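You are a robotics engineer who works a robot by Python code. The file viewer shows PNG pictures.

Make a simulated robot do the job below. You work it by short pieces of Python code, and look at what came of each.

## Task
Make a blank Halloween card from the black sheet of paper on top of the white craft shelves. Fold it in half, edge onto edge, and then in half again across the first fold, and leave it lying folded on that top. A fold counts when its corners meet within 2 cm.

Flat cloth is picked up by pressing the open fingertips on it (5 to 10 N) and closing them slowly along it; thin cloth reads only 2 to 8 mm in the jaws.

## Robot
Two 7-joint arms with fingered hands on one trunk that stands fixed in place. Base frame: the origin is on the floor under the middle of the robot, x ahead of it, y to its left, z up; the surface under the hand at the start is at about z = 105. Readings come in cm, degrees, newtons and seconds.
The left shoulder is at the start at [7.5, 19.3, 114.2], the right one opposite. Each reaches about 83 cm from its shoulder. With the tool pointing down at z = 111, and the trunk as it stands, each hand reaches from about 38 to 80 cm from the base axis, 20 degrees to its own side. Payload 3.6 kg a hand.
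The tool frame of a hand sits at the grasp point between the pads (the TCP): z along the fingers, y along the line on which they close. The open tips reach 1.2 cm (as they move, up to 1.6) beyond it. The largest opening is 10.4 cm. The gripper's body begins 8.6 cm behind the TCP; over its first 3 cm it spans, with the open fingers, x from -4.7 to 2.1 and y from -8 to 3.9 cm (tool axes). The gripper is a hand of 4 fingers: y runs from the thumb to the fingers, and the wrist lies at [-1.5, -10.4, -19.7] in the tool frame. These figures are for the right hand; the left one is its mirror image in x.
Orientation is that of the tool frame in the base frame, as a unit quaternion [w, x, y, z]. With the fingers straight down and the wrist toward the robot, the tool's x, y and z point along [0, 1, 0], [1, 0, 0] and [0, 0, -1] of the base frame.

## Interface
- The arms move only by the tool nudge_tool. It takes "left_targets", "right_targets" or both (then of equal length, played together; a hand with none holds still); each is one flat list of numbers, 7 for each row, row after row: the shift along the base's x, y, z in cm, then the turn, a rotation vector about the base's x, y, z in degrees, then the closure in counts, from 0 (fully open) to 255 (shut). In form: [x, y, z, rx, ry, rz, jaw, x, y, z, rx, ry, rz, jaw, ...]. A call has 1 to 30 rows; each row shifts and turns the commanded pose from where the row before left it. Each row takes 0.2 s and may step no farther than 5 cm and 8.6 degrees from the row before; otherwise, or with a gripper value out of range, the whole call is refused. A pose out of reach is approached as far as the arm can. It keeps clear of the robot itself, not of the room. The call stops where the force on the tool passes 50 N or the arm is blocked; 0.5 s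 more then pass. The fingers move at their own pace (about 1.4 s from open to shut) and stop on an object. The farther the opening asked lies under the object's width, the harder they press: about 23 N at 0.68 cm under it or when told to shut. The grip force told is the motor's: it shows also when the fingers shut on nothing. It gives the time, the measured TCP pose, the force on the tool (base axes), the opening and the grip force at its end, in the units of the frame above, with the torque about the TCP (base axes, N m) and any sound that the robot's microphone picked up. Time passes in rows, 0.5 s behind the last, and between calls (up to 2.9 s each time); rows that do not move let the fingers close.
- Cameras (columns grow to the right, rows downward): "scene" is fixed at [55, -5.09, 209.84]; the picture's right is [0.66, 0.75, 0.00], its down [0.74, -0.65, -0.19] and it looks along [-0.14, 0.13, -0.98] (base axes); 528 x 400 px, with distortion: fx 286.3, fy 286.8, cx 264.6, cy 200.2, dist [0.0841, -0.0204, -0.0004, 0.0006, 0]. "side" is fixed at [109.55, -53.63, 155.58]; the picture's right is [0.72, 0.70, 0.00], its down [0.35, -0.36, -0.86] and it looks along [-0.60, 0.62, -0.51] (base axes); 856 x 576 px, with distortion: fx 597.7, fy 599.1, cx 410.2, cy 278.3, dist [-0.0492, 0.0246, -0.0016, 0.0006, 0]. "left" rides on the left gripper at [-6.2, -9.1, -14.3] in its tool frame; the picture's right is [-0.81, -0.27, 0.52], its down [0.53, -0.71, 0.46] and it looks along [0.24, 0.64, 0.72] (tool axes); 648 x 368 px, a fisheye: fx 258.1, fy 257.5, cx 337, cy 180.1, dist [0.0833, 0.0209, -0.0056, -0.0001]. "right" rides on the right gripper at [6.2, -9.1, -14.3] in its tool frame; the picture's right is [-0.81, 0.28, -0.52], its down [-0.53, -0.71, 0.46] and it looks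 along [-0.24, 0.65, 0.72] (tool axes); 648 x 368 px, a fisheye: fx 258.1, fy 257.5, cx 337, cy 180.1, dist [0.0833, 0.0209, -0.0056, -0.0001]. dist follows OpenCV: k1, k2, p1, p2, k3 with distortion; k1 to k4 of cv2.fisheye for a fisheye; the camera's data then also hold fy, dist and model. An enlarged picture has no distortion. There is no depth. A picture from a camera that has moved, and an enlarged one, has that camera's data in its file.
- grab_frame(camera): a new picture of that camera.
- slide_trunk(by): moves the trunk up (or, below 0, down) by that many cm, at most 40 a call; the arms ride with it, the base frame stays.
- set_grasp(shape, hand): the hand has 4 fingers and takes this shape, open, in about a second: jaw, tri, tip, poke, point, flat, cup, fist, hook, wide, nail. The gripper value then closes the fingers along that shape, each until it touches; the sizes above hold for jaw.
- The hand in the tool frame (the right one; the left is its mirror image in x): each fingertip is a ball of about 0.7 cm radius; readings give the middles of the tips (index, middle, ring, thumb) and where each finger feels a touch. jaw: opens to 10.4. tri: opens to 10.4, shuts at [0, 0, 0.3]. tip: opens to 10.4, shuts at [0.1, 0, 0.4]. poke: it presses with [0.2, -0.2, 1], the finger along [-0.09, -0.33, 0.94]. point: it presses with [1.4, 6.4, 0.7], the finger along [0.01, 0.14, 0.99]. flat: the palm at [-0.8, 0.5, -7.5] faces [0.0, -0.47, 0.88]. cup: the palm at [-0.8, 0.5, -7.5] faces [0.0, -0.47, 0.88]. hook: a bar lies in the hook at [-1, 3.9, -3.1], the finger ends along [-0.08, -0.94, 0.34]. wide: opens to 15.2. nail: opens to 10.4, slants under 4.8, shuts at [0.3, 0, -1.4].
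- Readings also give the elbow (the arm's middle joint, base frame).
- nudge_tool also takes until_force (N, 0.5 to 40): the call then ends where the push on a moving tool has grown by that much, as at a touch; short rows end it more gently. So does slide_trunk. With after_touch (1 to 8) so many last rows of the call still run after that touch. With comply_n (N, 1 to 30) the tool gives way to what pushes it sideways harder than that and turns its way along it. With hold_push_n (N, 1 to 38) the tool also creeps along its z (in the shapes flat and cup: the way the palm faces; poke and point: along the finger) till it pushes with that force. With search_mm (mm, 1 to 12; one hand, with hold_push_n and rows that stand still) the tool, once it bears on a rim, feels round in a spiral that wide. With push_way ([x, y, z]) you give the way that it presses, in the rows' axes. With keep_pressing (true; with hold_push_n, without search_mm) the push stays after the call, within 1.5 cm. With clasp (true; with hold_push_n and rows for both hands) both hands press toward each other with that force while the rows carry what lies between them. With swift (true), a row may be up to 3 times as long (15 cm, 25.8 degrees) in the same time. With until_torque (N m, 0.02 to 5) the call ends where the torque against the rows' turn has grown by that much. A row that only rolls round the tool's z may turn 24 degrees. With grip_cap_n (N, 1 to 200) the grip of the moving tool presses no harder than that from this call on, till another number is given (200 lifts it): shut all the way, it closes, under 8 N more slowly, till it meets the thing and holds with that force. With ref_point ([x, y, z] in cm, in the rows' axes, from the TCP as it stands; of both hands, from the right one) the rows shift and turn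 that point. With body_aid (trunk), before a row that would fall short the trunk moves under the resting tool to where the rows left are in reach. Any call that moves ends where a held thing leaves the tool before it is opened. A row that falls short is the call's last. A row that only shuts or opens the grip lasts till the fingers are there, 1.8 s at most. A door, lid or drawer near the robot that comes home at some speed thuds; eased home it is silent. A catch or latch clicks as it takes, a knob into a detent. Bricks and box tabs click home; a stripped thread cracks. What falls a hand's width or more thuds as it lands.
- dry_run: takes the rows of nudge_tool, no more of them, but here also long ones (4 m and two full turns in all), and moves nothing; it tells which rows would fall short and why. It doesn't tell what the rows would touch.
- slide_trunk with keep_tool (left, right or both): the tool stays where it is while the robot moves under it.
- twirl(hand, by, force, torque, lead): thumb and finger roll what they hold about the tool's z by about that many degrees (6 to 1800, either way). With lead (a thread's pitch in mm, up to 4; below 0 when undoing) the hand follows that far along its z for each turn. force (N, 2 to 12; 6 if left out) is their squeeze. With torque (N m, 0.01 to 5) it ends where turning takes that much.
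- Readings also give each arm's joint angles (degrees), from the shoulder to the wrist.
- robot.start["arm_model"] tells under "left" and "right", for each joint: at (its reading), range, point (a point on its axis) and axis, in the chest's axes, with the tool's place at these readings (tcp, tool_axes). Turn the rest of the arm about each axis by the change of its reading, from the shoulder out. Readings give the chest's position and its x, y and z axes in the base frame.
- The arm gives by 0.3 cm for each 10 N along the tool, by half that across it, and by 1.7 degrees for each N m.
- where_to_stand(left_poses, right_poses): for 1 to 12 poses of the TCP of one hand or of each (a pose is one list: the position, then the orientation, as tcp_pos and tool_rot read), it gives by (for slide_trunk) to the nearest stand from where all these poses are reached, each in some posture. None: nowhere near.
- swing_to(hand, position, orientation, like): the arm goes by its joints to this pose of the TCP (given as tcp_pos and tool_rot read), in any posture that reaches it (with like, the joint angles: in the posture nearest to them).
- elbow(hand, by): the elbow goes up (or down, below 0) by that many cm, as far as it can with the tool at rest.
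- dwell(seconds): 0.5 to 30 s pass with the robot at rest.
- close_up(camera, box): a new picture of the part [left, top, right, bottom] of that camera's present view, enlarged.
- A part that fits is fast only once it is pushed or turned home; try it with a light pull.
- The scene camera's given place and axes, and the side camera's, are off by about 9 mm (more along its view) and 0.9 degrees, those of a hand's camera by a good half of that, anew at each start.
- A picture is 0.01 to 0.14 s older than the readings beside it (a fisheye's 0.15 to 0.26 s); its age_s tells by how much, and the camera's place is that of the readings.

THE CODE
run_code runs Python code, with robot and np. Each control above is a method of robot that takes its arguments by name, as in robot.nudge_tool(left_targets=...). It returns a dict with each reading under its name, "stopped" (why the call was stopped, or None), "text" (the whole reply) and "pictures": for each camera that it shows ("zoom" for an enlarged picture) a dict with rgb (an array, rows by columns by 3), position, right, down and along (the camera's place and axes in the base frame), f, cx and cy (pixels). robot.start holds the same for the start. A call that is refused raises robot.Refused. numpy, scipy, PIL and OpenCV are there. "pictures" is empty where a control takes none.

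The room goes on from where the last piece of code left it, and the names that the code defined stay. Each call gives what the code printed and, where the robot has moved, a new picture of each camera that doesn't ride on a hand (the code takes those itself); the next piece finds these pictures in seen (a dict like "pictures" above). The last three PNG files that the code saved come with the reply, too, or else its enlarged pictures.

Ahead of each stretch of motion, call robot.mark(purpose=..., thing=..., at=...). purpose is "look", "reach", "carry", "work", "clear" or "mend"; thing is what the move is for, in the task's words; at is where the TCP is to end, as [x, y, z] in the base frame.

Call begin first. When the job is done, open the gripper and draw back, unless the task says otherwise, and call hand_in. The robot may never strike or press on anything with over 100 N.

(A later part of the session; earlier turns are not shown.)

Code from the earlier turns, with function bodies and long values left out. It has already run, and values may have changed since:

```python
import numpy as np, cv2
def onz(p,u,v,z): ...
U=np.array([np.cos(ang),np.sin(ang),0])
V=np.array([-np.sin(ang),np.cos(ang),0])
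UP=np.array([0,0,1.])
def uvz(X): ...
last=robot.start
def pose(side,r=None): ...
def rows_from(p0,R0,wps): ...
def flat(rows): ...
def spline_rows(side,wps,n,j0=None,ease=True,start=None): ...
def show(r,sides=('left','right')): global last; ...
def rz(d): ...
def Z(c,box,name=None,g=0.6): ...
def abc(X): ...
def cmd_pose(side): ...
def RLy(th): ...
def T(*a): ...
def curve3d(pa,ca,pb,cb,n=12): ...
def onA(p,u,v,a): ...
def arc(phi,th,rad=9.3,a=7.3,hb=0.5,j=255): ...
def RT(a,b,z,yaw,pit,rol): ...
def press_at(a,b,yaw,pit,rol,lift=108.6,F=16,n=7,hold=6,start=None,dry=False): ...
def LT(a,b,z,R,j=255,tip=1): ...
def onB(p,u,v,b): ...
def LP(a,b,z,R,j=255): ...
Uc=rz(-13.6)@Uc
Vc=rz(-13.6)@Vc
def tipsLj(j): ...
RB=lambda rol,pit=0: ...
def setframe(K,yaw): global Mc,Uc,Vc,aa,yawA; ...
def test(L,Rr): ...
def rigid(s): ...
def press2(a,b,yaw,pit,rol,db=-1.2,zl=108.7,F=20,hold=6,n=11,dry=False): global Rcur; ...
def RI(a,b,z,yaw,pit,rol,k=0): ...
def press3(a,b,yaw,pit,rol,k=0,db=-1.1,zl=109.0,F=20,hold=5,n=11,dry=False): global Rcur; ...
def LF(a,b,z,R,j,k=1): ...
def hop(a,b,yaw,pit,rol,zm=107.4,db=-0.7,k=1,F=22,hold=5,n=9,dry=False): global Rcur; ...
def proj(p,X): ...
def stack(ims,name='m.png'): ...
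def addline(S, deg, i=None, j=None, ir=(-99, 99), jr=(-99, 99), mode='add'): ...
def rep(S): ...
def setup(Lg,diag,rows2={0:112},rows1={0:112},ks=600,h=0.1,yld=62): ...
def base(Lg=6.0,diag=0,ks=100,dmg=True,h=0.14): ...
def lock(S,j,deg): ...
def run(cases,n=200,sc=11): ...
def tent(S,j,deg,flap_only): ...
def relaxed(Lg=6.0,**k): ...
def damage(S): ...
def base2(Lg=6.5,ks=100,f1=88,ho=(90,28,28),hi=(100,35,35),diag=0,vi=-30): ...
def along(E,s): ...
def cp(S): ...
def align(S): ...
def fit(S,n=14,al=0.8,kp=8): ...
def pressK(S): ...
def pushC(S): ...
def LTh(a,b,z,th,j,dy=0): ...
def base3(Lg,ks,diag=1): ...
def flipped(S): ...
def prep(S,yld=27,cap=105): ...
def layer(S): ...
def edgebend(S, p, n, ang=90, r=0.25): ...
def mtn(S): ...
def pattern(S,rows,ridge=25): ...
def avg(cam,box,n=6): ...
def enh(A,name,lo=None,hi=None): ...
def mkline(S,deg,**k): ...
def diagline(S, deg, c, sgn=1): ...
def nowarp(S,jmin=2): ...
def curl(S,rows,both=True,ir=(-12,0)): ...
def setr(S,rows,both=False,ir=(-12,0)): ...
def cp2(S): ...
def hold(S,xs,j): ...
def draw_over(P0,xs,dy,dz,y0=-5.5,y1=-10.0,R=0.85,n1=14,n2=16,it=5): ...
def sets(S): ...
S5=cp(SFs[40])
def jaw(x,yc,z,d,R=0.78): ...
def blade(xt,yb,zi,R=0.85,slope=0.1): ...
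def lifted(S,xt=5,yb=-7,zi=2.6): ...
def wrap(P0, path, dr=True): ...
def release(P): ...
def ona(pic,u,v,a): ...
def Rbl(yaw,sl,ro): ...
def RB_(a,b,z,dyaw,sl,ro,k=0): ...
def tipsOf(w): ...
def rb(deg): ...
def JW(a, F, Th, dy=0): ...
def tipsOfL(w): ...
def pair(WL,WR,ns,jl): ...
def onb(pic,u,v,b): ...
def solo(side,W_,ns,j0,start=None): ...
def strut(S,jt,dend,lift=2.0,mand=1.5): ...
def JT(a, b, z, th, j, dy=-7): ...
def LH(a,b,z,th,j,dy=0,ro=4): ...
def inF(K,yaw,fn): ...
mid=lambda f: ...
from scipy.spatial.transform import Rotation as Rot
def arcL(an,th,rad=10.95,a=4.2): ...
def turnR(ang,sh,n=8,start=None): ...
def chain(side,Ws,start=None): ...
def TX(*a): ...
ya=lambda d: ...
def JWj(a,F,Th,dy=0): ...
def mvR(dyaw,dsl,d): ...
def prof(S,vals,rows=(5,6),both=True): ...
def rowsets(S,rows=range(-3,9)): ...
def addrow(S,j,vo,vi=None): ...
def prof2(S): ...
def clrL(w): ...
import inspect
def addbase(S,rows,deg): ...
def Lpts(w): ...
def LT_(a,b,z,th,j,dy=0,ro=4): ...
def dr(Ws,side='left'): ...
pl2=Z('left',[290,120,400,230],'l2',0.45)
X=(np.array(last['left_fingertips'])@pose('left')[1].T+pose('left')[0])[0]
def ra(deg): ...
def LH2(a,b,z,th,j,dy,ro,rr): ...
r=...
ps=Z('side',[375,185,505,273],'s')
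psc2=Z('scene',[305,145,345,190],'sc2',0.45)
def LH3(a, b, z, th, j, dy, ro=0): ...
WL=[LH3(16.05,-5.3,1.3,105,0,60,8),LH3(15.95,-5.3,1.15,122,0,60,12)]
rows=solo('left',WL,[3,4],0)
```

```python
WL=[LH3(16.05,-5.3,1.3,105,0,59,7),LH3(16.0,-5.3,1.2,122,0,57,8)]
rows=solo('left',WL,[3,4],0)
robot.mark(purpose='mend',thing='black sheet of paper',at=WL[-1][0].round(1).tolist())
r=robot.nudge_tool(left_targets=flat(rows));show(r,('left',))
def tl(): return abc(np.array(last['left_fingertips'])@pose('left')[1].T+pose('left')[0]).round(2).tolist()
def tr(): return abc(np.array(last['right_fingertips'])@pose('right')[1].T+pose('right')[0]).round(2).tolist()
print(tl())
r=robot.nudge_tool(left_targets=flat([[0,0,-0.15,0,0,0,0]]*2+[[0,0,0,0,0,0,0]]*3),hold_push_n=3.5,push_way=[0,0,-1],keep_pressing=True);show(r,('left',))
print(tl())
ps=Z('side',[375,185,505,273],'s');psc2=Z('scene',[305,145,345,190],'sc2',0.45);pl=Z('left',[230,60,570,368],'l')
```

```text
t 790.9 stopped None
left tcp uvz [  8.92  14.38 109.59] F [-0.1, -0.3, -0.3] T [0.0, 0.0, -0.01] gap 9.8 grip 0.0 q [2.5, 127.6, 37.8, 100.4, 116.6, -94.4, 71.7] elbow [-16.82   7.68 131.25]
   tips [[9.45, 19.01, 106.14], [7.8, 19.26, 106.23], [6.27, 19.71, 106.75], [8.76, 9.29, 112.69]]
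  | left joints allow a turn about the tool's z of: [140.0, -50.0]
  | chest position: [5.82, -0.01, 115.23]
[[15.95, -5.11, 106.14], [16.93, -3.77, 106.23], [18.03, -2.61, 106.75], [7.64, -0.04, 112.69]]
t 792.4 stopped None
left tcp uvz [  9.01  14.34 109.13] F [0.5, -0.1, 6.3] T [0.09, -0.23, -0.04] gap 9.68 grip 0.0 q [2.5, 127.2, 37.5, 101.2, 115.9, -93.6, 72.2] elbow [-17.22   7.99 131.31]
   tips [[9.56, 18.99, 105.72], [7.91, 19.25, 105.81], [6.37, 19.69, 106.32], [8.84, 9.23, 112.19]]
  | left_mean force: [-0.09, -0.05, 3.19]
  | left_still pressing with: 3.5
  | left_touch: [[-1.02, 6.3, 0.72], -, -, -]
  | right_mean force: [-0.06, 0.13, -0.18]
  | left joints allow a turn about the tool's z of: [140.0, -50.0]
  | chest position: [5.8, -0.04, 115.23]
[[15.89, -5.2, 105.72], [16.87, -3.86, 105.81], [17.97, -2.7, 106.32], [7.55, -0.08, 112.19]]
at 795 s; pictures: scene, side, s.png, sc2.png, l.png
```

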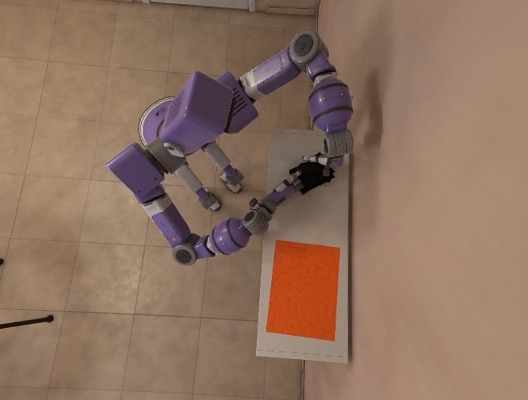

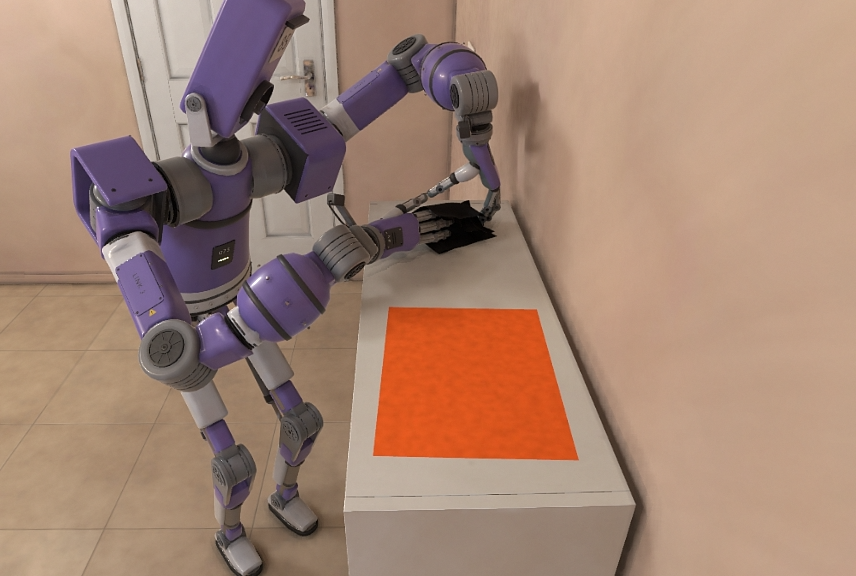

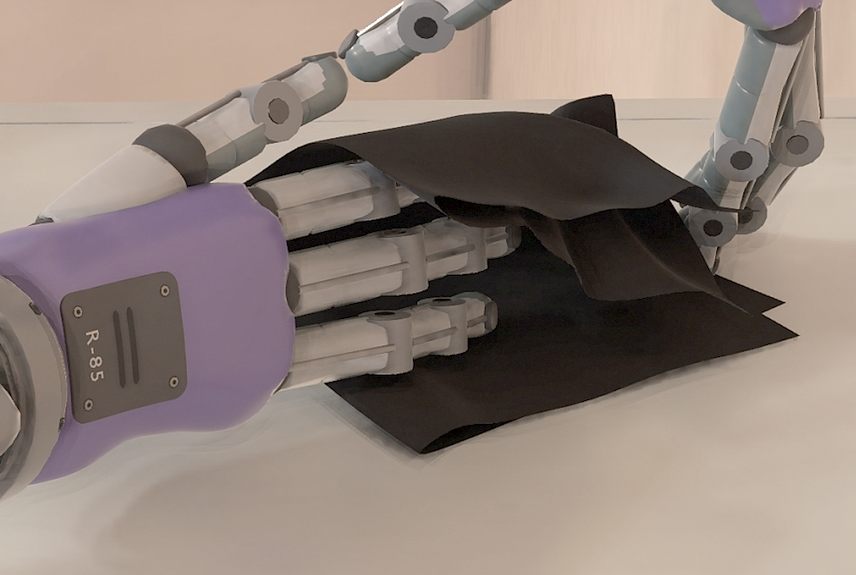

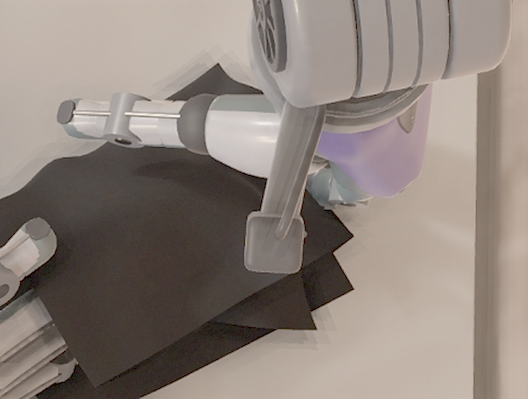

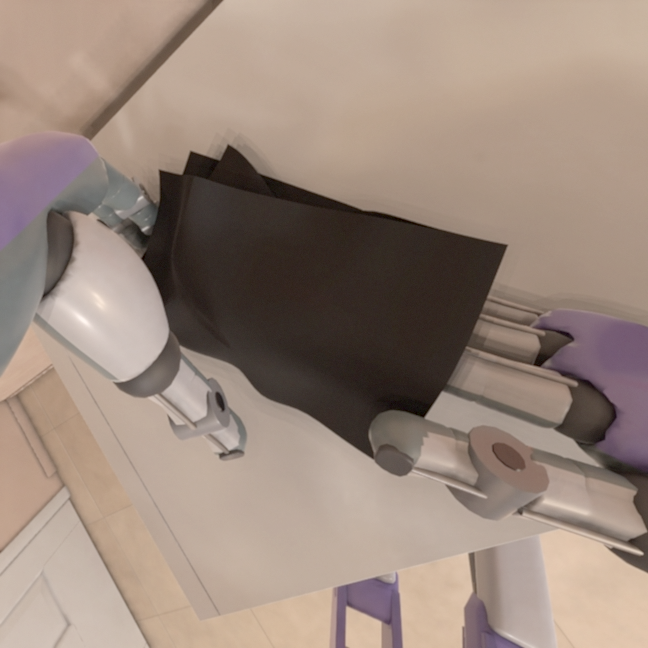

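```python
w=RB_(9.7,-4.1,110.55,5,4,80);print(tipsOf(w))
rows=solo('right',[w],[8],0)
robot.mark(purpose='mend',thing='black sheet of paper',at=w[0].round(1).tolist())
r=robot.nudge_tool(right_targets=flat(rows));show(r);print(tl(),tr())
ps=Z('side',[375,185,505,273],'s');pl=Z('left',[230,60,570,368],'l');psc=Z('scene',[270,140,350,200],'sc')
```

```text
[[9.7, -4.1, 110.6], [10.7, -4.5, 108.2], [9.6, -4.8, 106.3], [5.2, -3.8, 114.5]]
t 797.2 stopped None
left tcp uvz [  9.01  14.29 109.12] F [-0.9, 0.1, 6.9] T [0.23, -0.21, -0.04] gap 10.27 grip 0.1 q [2.4, 127.3, 37.5, 101.3, 116.0, -93.6, 72.2] elbow [-17.22   7.99 131.31]
   tips [[9.56, 18.94, 105.71], [7.84, 19.16, 105.78], [6.37, 19.64, 106.31], [8.83, 9.17, 112.18]]
right tcp uvz [ 10.3    3.41 108.86] F [0.4, -0.7, -0.2] T [0.0, -0.02, 0.01] gap 9.62 grip 0.1 q [87.9, 11.7, -57.2, 100.4, -73.1, 47.3, -138.3] elbow [ 39.55 -30.34  99.04]
   tips [[11.69, 13.15, 110.7], [11.49, 14.13, 108.34], [12.21, 13.46, 106.31], [13.68, 9.29, 113.86]]
  | left_still pressing with: 3.5
  | left_touch: [[-1.01, 6.35, 0.87], [0.79, 6.14, 1.2], -, -]
  | right joints allow a turn about the tool's z of: [140.0, -20.0]
  | chest position: [5.81, -0.01, 115.27]
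[[15.84, -5.17, 105.71], [16.82, -3.76, 105.78], [17.92, -2.67, 106.31], [7.5, -0.05, 112.18]] [[9.72, -4.41, 110.7], [10.67, -4.69, 108.34], [9.75, -5.01, 106.31], [5.37, -4.4, 113.86]]
at 797 s; pictures: scene, side, s.png, l.png, sc.png
```

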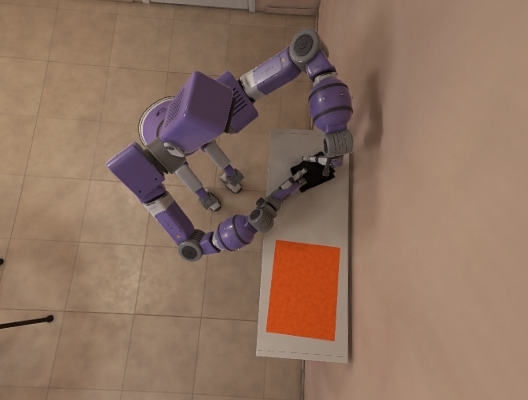

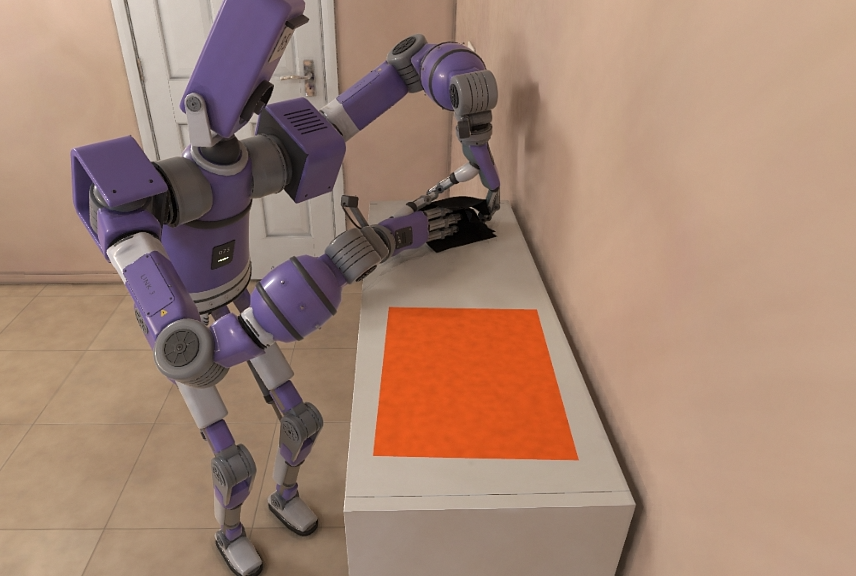

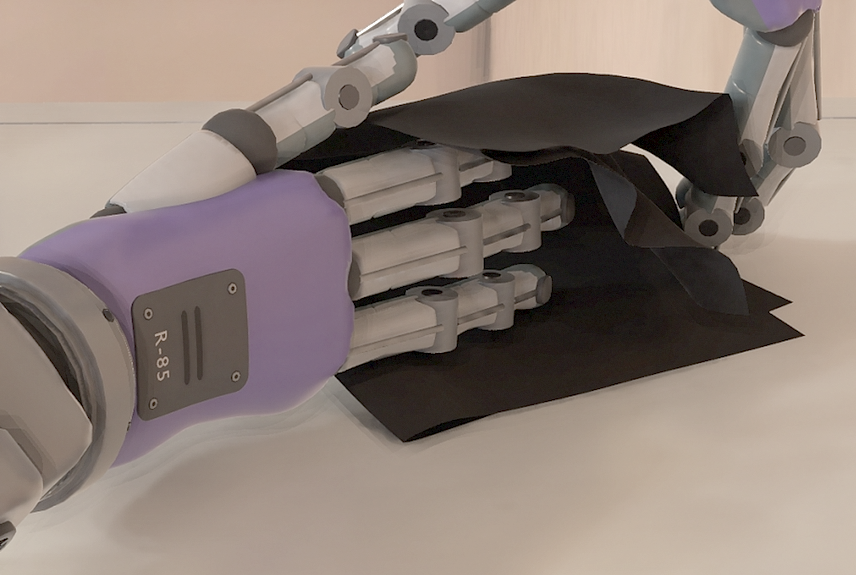

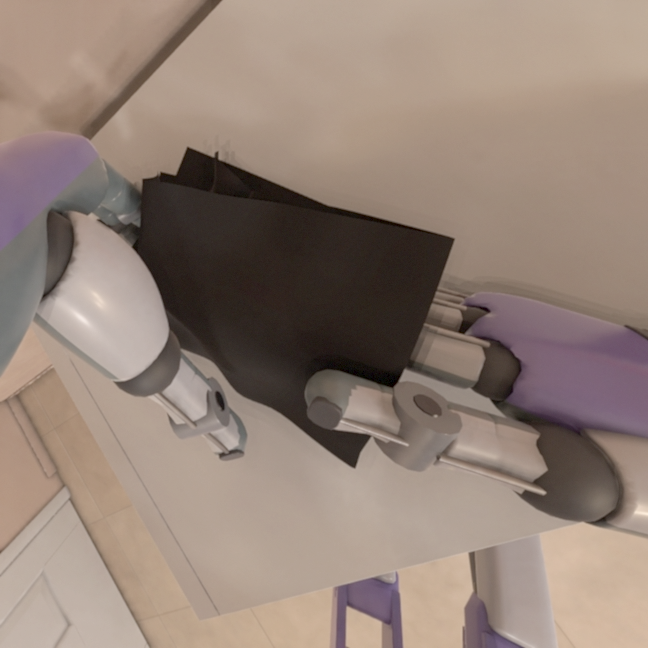

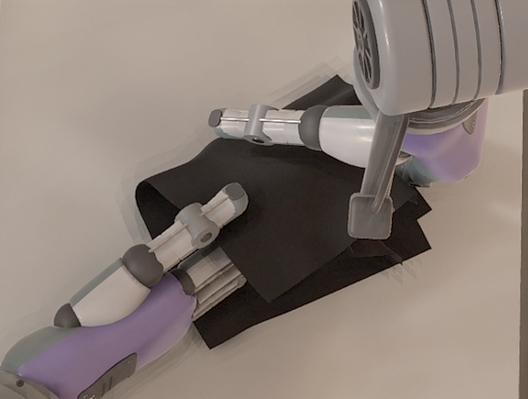

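```python
ps2=Z('side',[420,192,470,226],'s2',0.5)
pr2=Z('right',[290,70,400,180],'r2',0.5)
pl2=Z('left',[410,180,520,290],'l2',0.5)
```

```text
at 797 s; pictures: s2.png, r2.png, l2.png
```

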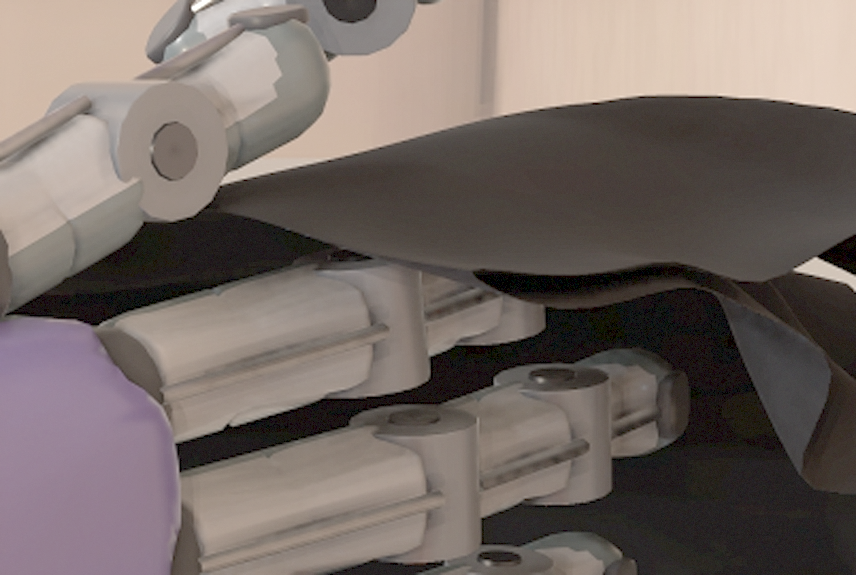

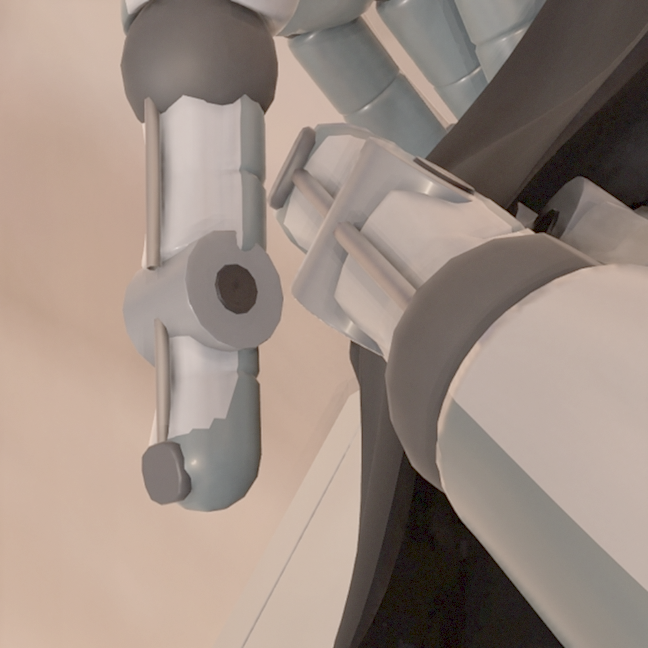

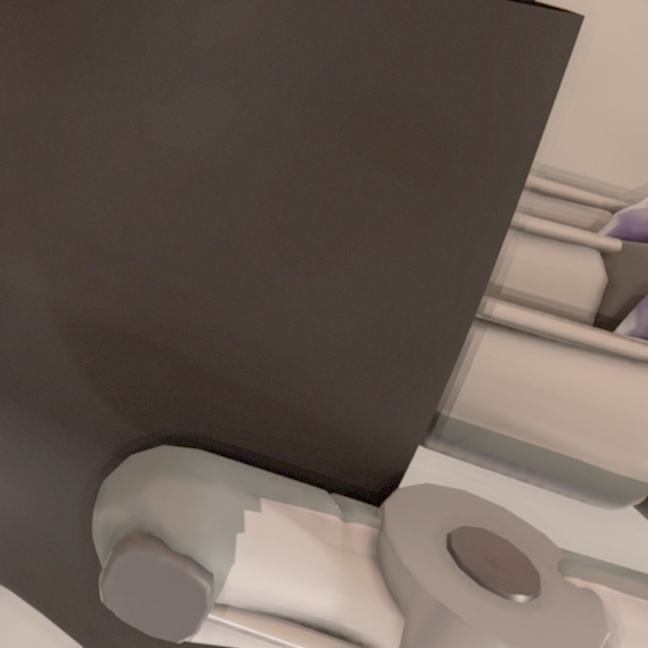

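```python
w=RB_(7.4,-4.2,110.35,5,5,82);print(tipsOf(w))
rows=solo('right',[w],[7],0)
robot.mark(purpose='mend',thing='black sheet of paper',at=w[0].round(1).tolist())
r=robot.nudge_tool(right_targets=flat(rows));show(r,('right',));print(tr())
ps=Z('side',[375,185,505,273],'s');pl=Z('left',[230,60,570,368],'l');psc=Z('scene',[270,140,350,200],'sc')
```

```text
[[7.4, -4.2, 110.4], [8.4, -4.5, 108.0], [7.2, -4.8, 106.1], [3.0, -4.0, 114.4]]
t 799.1 stopped None
right tcp uvz [ 11.3    1.56 108.85] F [0.3, 0.7, -0.1] T [0.01, 0.0, -0.02] gap 9.62 grip 0.1 q [86.8, 15.7, -56.4, 104.8, -72.8, 47.2, -135.4] elbow [ 40.36 -32.14  98.66]
   tips [[12.82, 11.33, 110.43], [12.6, 12.25, 108.05], [13.27, 11.52, 106.02], [14.82, 7.52, 113.65]]
  | left_still pressing with: 3.5
  | left_touch: [[-0.95, 6.51, 0.73], -, -, -]
  | right joints allow a turn about the tool's z of: [140.0, -30.0]
  | chest position: [5.84, 0.01, 115.27]
[[7.57, -4.58, 110.43], [8.49, -4.8, 108.05], [7.54, -5.07, 106.02], [3.28, -4.6, 113.65]]
at 799 s; pictures: scene, side, s.png, l.png, sc.png
```

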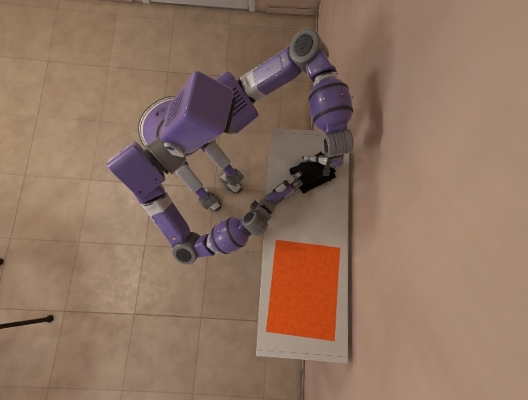

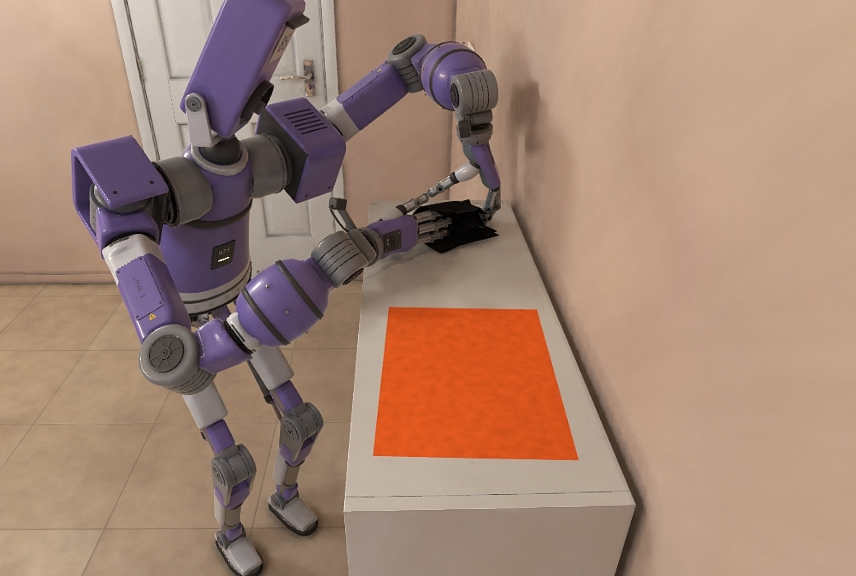

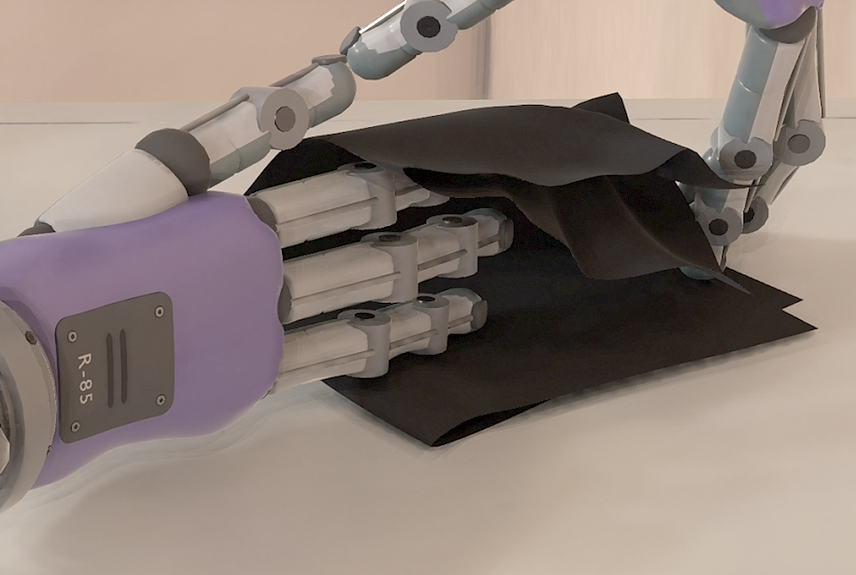

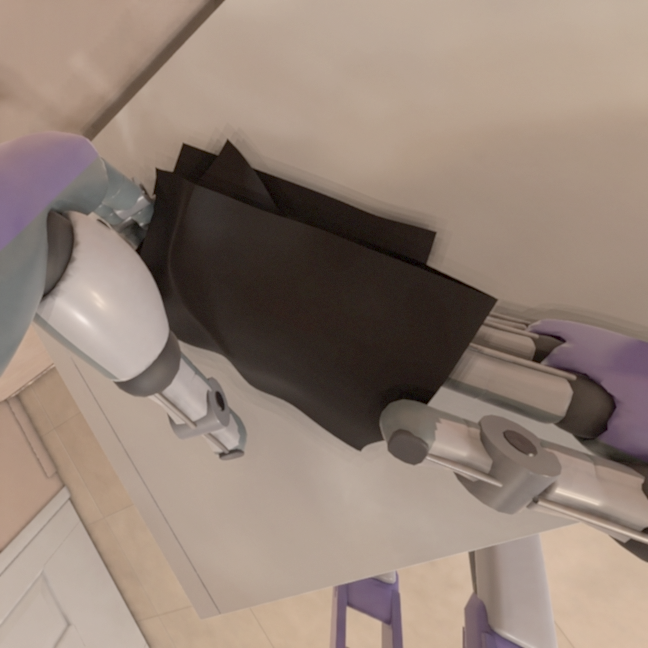

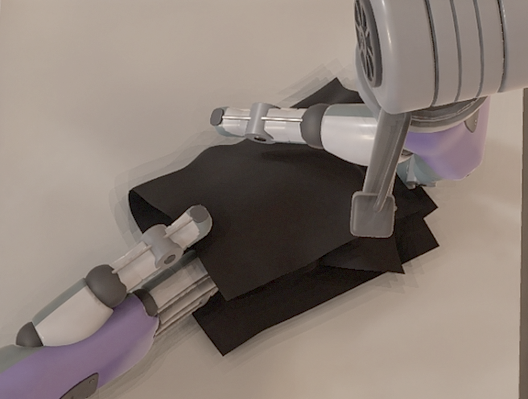

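```python
print('M1',T((ps,433,446),(pl,436,232),(psc,223,356)))
print('M2',T((ps,405,170),(pl,497,298),(psc,226,301)))
print('A',T((ps,819,328),(pl,183,143),(psc,440,246)))
print('D',T((ps,803,300),(psc,438,207)))
print('B',T((ps,753,294),(pl,227,139),(psc,405,273)))
print('C',T((ps,753,185),(pl,156,169)))
print('K',T((pl,361,450),(psc,128,193)))
print('r3',T((ps,618,93),(psc,348,98)),'Hf',[abc(onz(psc,336,77,z)).round(1).tolist() for z in (106,107,108)])
print('pleat foot',T((ps,588,276),(psc,320,264)),T((ps,588,276),(pl,280,208)))
print('Cmount',T((ps,683,150),(pl,190,182)))
```

```text
M1 ([2.9, -10.4, 105.3], [0.06, 0.09, 0.09])
M2 ([2.7, -8.9, 113.1], [0.09, 0.12, 0.11])
A ([16.7, -10.1, 105.2], [0.02, 0.07, 0.07])
D ([17.8, -8.0, 105.0], [0.03, 0.03])
B ([13.5, -10.9, 107.5], [0.04, 0.09, 0.11])
C ([15.5, -8.3, 109.4], [0.15, 0.15])
K ([1.8, -0.4, 108.4], [0.03, 0.03])
r3 ([15.0, -1.4, 109.8], [0.39, 0.39]) Hf [[15.9, 1.1, 106.0], [15.6, 0.8, 107.0], [15.3, 0.6, 108.0]]
pleat foot ([9.5, -8.5, 108.0], [0.03, 0.03]) ([9.4, -8.7, 108.1], [0.14, 0.14])
Cmount ([12.8, -8.4, 111.2], [0.21, 0.21])
at 799 s; pictures: none, as the robot has not moved
```

```python
def ironed(S):
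    S=cp2(S);big=np.abs(S.th0)>np.radians(70);S.th0=np.where(big,S.th0,np.clip(S.th0,-np.radians(27),np.radians(27)));return S
def ridge(S,d):
    S=ironed(S);s1,so=S.sg
    for j,v in d.items():
        S.th0[S.line(j=j,ir=(-12,0))]=so*np.radians(v);S.th0[S.line(j=j,ir=(0,12))]=-so*np.radians(v)
    return S
cases=[(str(d),ridge(S5,d)) for d in [{5:27},{4:27,5:27,6:27},{2:27,3:27,4:27},{5:27,6:27,7:27},{4:25,5:60,6:25},{4:25,5:90,6:25}]]
run(cases,n=200)
```

```text
{5: 27} 17 0.0 1 {'A': [14.5, -10.3, 0.1], 'B': [14.3, -12.0, 0.5], 'C': [14.3, -11.3, 4.8], 'D': [14.7, -9.9, -0.0], 'M1': [-0.5, -9.6, 0.4], 'M2': [-0.6, -11.3, 2.5]}
      {'AD': 0.5, 'BC': 4.4, 'AB': 1.8, 'CD': 5.0, 'BD': 2.2, 'AC': 4.8, 'MM': 2.7, 'top': np.float64(4.8)}
{4: 27, 5: 27, 6: 27} 199 0.01 10 {'A': [14.4, -10.5, 0.1], 'B': [14.5, -11.0, 0.2], 'C': [14.6, -10.6, 1.5], 'D': [14.7, -10.0, -0.0], 'M1': [-0.5, -9.6, 0.3], 'M2': [-0.6, -10.5, 0.8]}
      {'AD': 0.6, 'BC': 1.4, 'AB': 0.5, 'CD': 1.6, 'BD': 1.0, 'AC': 1.4, 'MM': 1.0, 'top': np.float64(4.1)}
{2: 27, 3: 27, 4: 27} 30 0.0 11 {'A': [14.4, -10.7, 0.1], 'B': [14.6, -10.5, 0.3], 'C': [14.4, -10.7, 2.8], 'D': [14.7, -10.1, -0.0], 'M1': [-0.5, -9.7, 0.3], 'M2': [-0.5, -10.4, 1.5]}
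      {'AD': 0.7, 'BC': 2.5, 'AB': 0.3, 'CD': 2.9, 'BD': 0.5, 'AC': 2.7, 'MM': 1.4, 'top': np.float64(4.1)}
{5: 27, 6: 27, 7: 27} 42 0.0 13 {'A': [14.5, -10.4, 0.1], 'B': [14.4, -11.4, 0.1], 'C': [14.6, -10.8, 1.4], 'D': [14.7, -9.9, -0.0], 'M1': [-0.5, -9.6, 0.3], 'M2': [-0.7, -10.6, 0.3]}
      {'AD': 0.5, 'BC': 1.4, 'AB': 1.0, 'CD': 1.7, 'BD': 1.5, 'AC': 1.4, 'MM': 1.0, 'top': np.float64(3.9)}
{4: 25, 5: 60, 6: 25} 199 0.02 22 {'A': [14.4, -10.8, 0.1], 'B': [14.5, -9.2, 0.9], 'C': [14.7, -9.0, 2.1], 'D': [14.7, -10.2, -0.0], 'M1': [-0.5, -10.0, 0.3], 'M2': [-0.6, -8.6, 1.2]}
      {'AD': 0.7, 'BC': 1.2, 'AB': 1.8, 'CD': 2.4, 'BD': 1.4, 'AC': 2.7, 'MM': 1.7, 'top': np.float64(5.5)}
{4: 25, 5: 90, 6: 25} 61 0.0 25 {'A': [14.4, -10.8, 0.1], 'B': [14.5, -8.6, 0.7], 'C': [14.8, -8.3, 2.2], 'D': [14.7, -10.2, -0.0], 'M1': [-0.5, -9.9, 0.4], 'M2': [-0.5, -8.5, 1.1]}
      {'AD': 0.7, 'BC': 1.6, 'AB': 2.3, 'CD': 2.9, 'BD': 1.8, 'AC': 3.3, 'MM': 1.6, 'top': np.float64(6.1)}
at 799 s; pictures: m.png
```

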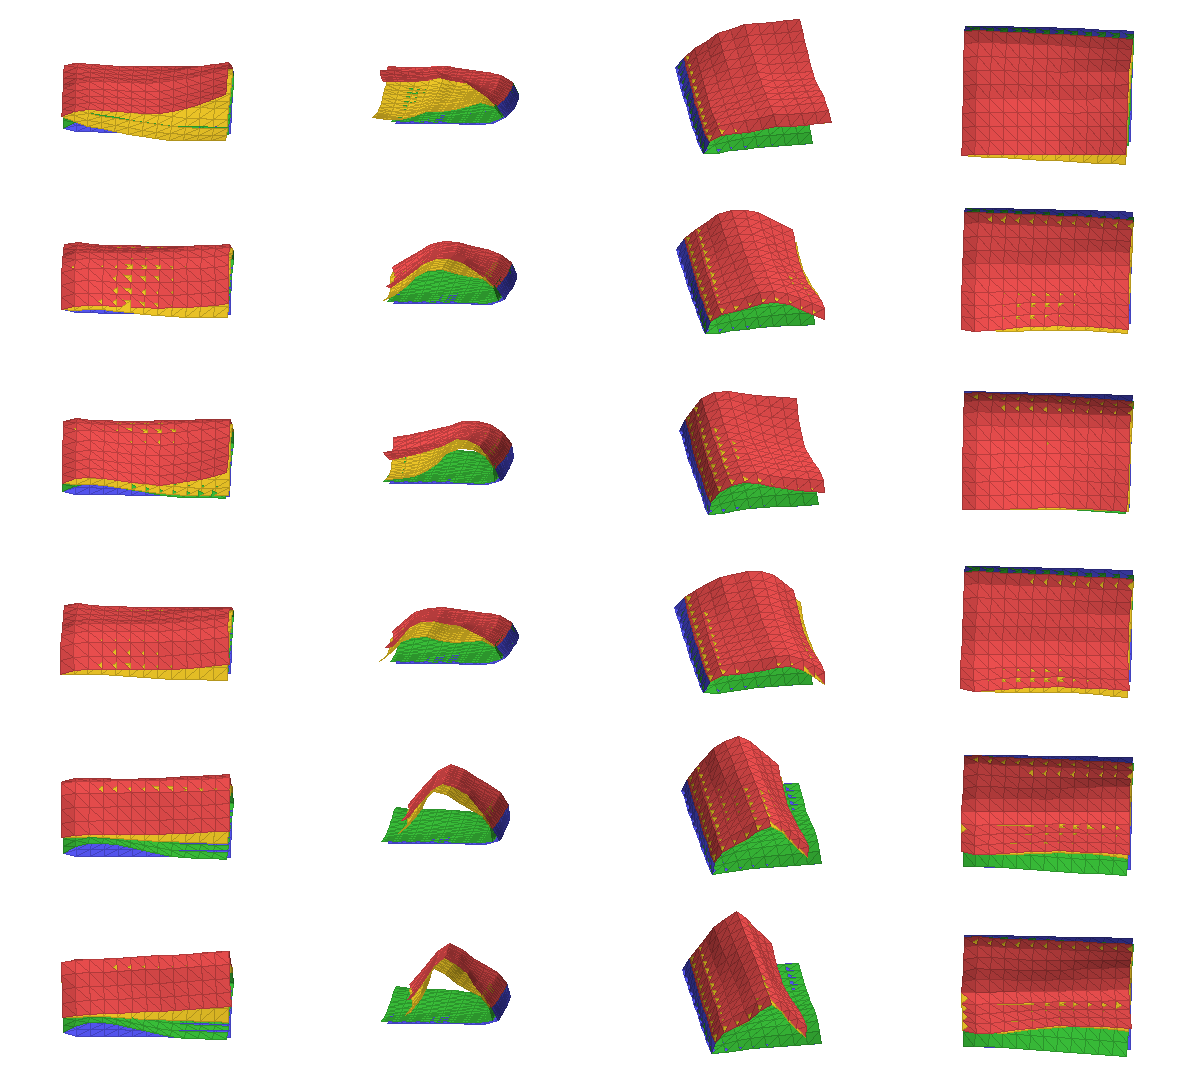

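```python
pR,RR=cmd_pose('right');ring=(np.array(last['right_fingertips'])@pose('right')[1].T+pose('right')[0])[2]
print(uvz(ring))
def towR(f,du=13.0,dv=0.0,dyaw=-29):
    R_=rz(dyaw*f);return (ring+(U*du+V*dv)*f+R_@(pR-ring),R_@RR,0)
Ws=[towR(f) for f in (0.25,0.5,0.75,1)]
print(dr(Ws,'right'))
print('wrist',[uvz(w[0]+w[1]@np.array([-1.5,-10.4,-19.7])).round(1).tolist() for w in Ws])
WL=[LH3(16.3,-5.3,2.2,122,0,57,8),LH3(16.6,-5.0,8.0,120,0,50,6),LH3(14,-7,12.0,120,0,25,2)]
for w in WL: print(tipsOfL(w),Lpts(w),clrL(w))
print(dr(WL))
```

```text
[ 13.27  11.52 106.02]
every row is in reach
wrist [[32.5, -9.5, 110.8], [33.0, -11.3, 110.8], [33.2, -12.8, 110.8], [33.3, -13.9, 110.8]]
[[16.3, -5.3, 107.2], [17.2, -3.8, 107.4], [18.3, -2.6, 107.9], [7.7, -0.1, 113.6]] {'cam': [7.6, -9.6, 126.6], 'wrist': [12.8, -4.8, 132.8]} {'wrist': 16.1, 'body1': 22.8, 'body2': 24.4, 'pip': 24.6, 'body3': 14.2}
[[16.6, -5.0, 113.0], [17.7, -3.7, 113.1], [18.9, -2.6, 113.6], [8.7, 1.6, 119.1]] {'cam': [7.3, -7.2, 132.4], 'wrist': [13.1, -2.8, 138.6]} {'wrist': 15.4, 'body1': 23.1, 'body2': 24.5, 'pip': 25.0, 'body3': 14.4}
[[14.0, -7.0, 117.0], [15.5, -6.2, 117.0], [17.2, -5.8, 117.3], [10.0, 2.5, 123.1]] {'cam': [5.9, -4.5, 136.9], 'wrist': [13.4, -2.8, 142.5]} {'wrist': 15.6, 'body1': 23.3, 'body2': 24.5, 'pip': 24.5, 'body3': 16.2}
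every row is in reach
at 799 s; pictures: scene, side
```

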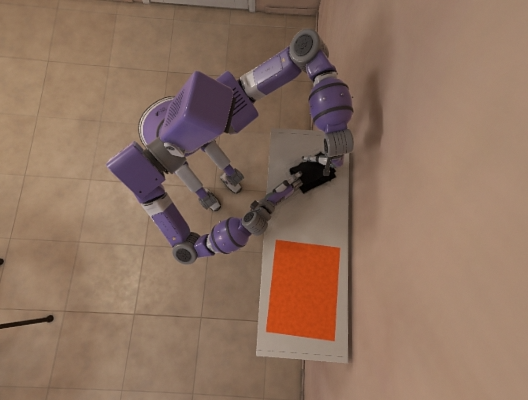

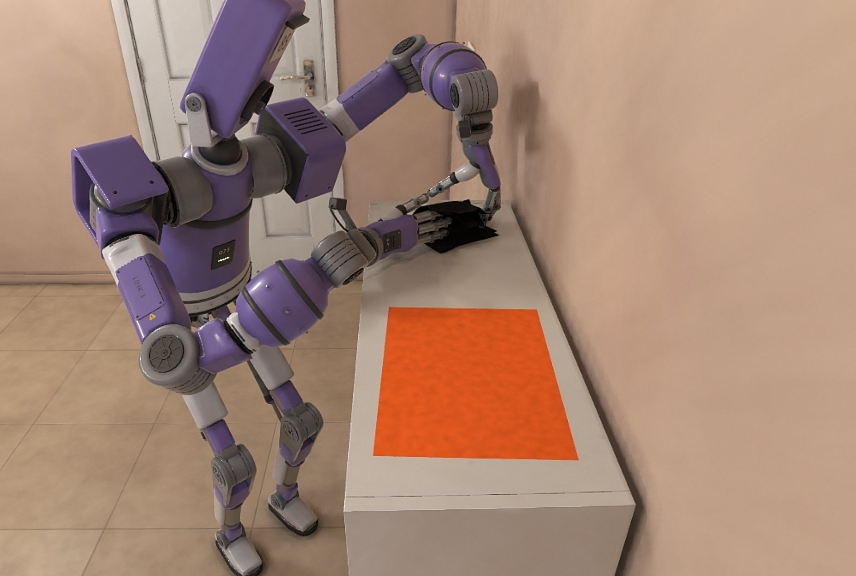

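```python
robot.mark(purpose='mend',thing='black sheet of paper',at=(cmd_pose('right')[0]-[0,0,0.4]).round(1).tolist())
r=robot.nudge_tool(right_targets=flat([[0,0,-0.15,0,0,0,0]]*3+[[0,0,0,0,0,0,0]]*3),hold_push_n=3.0,push_way=[0,0,-1],keep_pressing=True);show(r,('right',));print(tr())
WL=[LH3(16.4,-5.3,2.0,122,0,57,8),LH3(16.9,-4.6,7.5,120,0,50,6),LH3(14.5,-6.5,11.5,120,0,25,2)]
rows=spline_rows('left',WL,10,j0=0,start=pose('left'))
robot.mark(purpose='mend',thing='black sheet of paper',at=WL[-1][0].round(1).tolist())
r=robot.nudge_tool(left_targets=flat(rows));show(r);print(tl(),tr())
ps=Z('side',[375,185,505,273],'s');pl=Z('left',[230,60,570,368],'l')
```

```text
t 801.0 stopped None
right tcp uvz [ 11.24   1.54 108.19] F [1.5, -0.7, 4.3] T [0.21, -0.31, 0.01] gap 9.62 grip 0.1 q [85.8, 15.8, -56.5, 104.8, -73.0, 46.9, -136.8] elbow [ 40.27 -32.52  98.17]
   tips [[12.78, 11.29, 109.89], [12.57, 12.24, 107.52], [13.49, 11.41, 105.57], [14.75, 7.44, 113.07]]
  | left_mean force: [0.82, 0.89, 2.01]
  | left_still pressing with: 3.5
  | left_touch: [-, [0.73, 6.18, 1.13], -, -]
  | right_mean force: [-0.19, -0.49, 2.61]
  | right_still pressing with: 3
  | right joints allow a turn about the tool's z of: [140.0, -30.0]
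  | chest position: [5.83, -0.0, 115.27]
[[7.56, -4.53, 109.89], [8.5, -4.78, 107.52], [7.35, -5.21, 105.57], [3.24, -4.51, 113.07]]
t 803.7 stopped None
left tcp uvz [  7.69  14.66 119.63] F [0.3, -0.8, -0.8] T [-0.02, -0.02, 0.01] gap 10.16 grip 0.1 q [7.7, 127.8, 46.4, 90.1, 120.2, -101.0, 35.6] elbow [-18.     6.31 132.69]
   tips [[11.1, 18.25, 116.38], [9.78, 19.26, 116.37], [8.61, 20.51, 116.73], [4.5, 10.51, 122.49]]
right tcp uvz [ 11.23   1.45 108.47] F [-1.0, -0.6, 2.8] T [0.15, -0.32, 0.0] gap 9.62 grip 0.0 q [86.0, 15.7, -56.3, 104.7, -72.8, 47.1, -136.8] elbow [ 40.3  -32.4   98.24]
   tips [[12.77, 11.2, 110.16], [12.56, 12.15, 107.79], [13.34, 11.49, 105.61], [14.75, 7.36, 113.35]]
  | right_still pressing with: 3
  | left joints allow a turn about the tool's z of: [90.0, -50.0]
  | chest position: [5.82, 0.02, 115.27]
[[14.52, -6.23, 116.38], [16.02, -5.52, 116.37], [17.66, -5.05, 116.73], [10.68, 3.19, 122.49]] [[7.49, -4.47, 110.16], [8.43, -4.72, 107.79], [7.48, -5.11, 105.61], [3.17, -4.46, 113.35]]
at 804 s; pictures: scene, side, s.png, l.png
```

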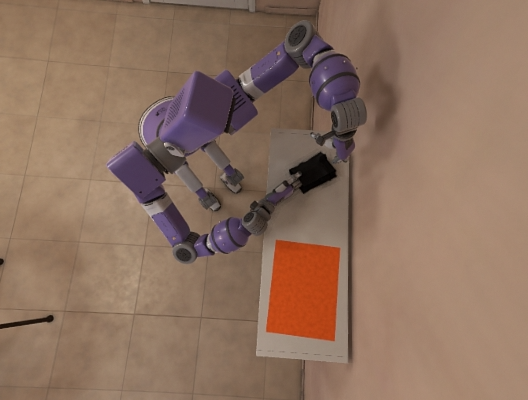

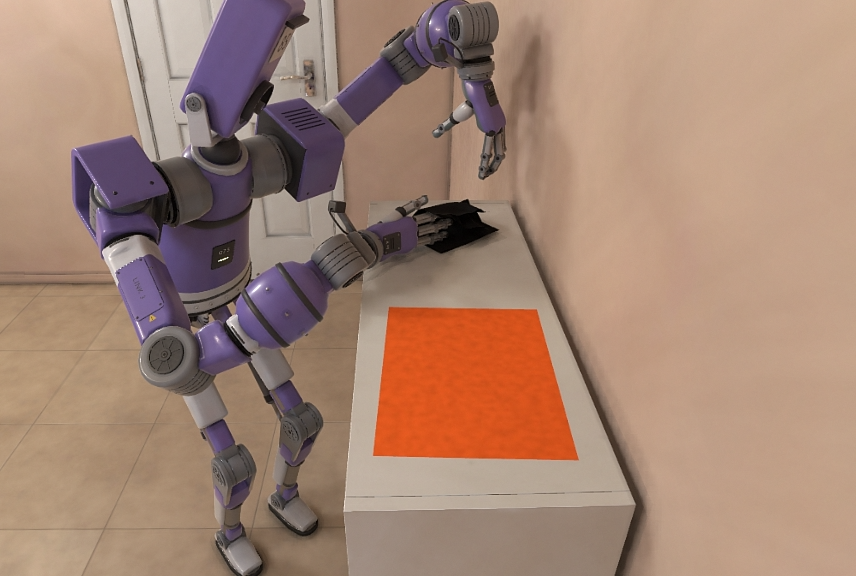

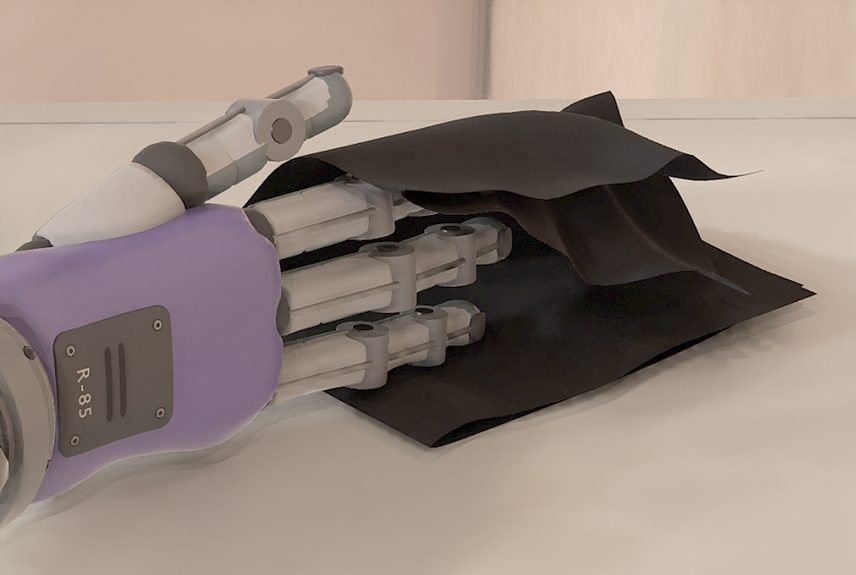

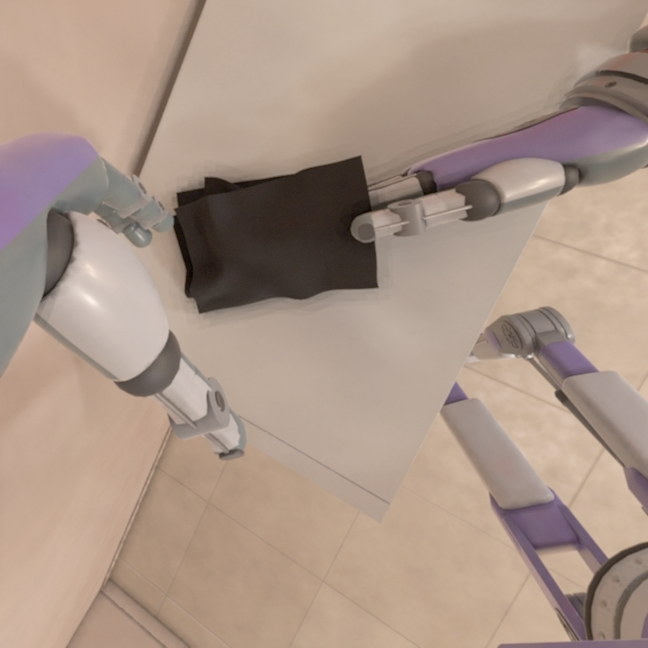

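```python
pR,RR=pose('right');ring=(np.array(last['right_fingertips'])@RR.T+pR)[2]
n=18;s=np.linspace(0,1,n+1);s=0.6*s+0.4*(1-np.cos(np.pi*s))/2
rows=rows_from(pR,RR,[towR(f) for f in s[1:]])
t=robot.dry_run(right_targets=flat(rows))['text'];print(t)
if t.startswith('every'):
    robot.mark(purpose='mend',thing='black sheet of paper',at=towR(1)[0].round(1).tolist())
    r=robot.nudge_tool(right_targets=flat(rows+[[0,0,0,0,0,0,0]]*2),hold_push_n=3.0,push_way=[0,0,-1],keep_pressing=True);show(r,('right',))
    ps=Z('side',[385,210,535,311],'s');pl=Z('left',[230,20,570,328],'l');psc=Z('scene',[265,165,355,233],'sc')
```

```text
every row is in reach
right fingertips at the last pose, as now bent (base frame): [[52.9, 16.8, 110.0], [53.7, 17.3, 107.7], [53.3, 16.3, 105.5], [49.9, 13.7, 113.2]]
t 808.0 stopped None
right tcp uvz [ 19.57   3.77 108.48] F [-0.4, -0.4, 3.4] T [0.06, -0.34, 0.02] gap 9.62 grip 0.0 q [83.9, 28.0, -56.1, 117.7, -111.6, 33.3, -97.6] elbow [ 43.26 -38.57  98.58]
   tips [[25.6, 11.59, 110.17], [25.85, 12.53, 107.8], [26.21, 11.59, 105.62], [25.52, 7.25, 113.33]]
  | left_mean force: [0.03, 0.2, 0.17]
  | right_mean force: [-0.6, 0.35, 2.55]
  | right_still pressing with: 3
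  | right joints allow a turn about the tool's z of: [360.0, -10.0]
  | chest position: [5.83, 0.02, 115.27]
at 808 s; pictures: scene, side, s.png, l.png, sc.png
```

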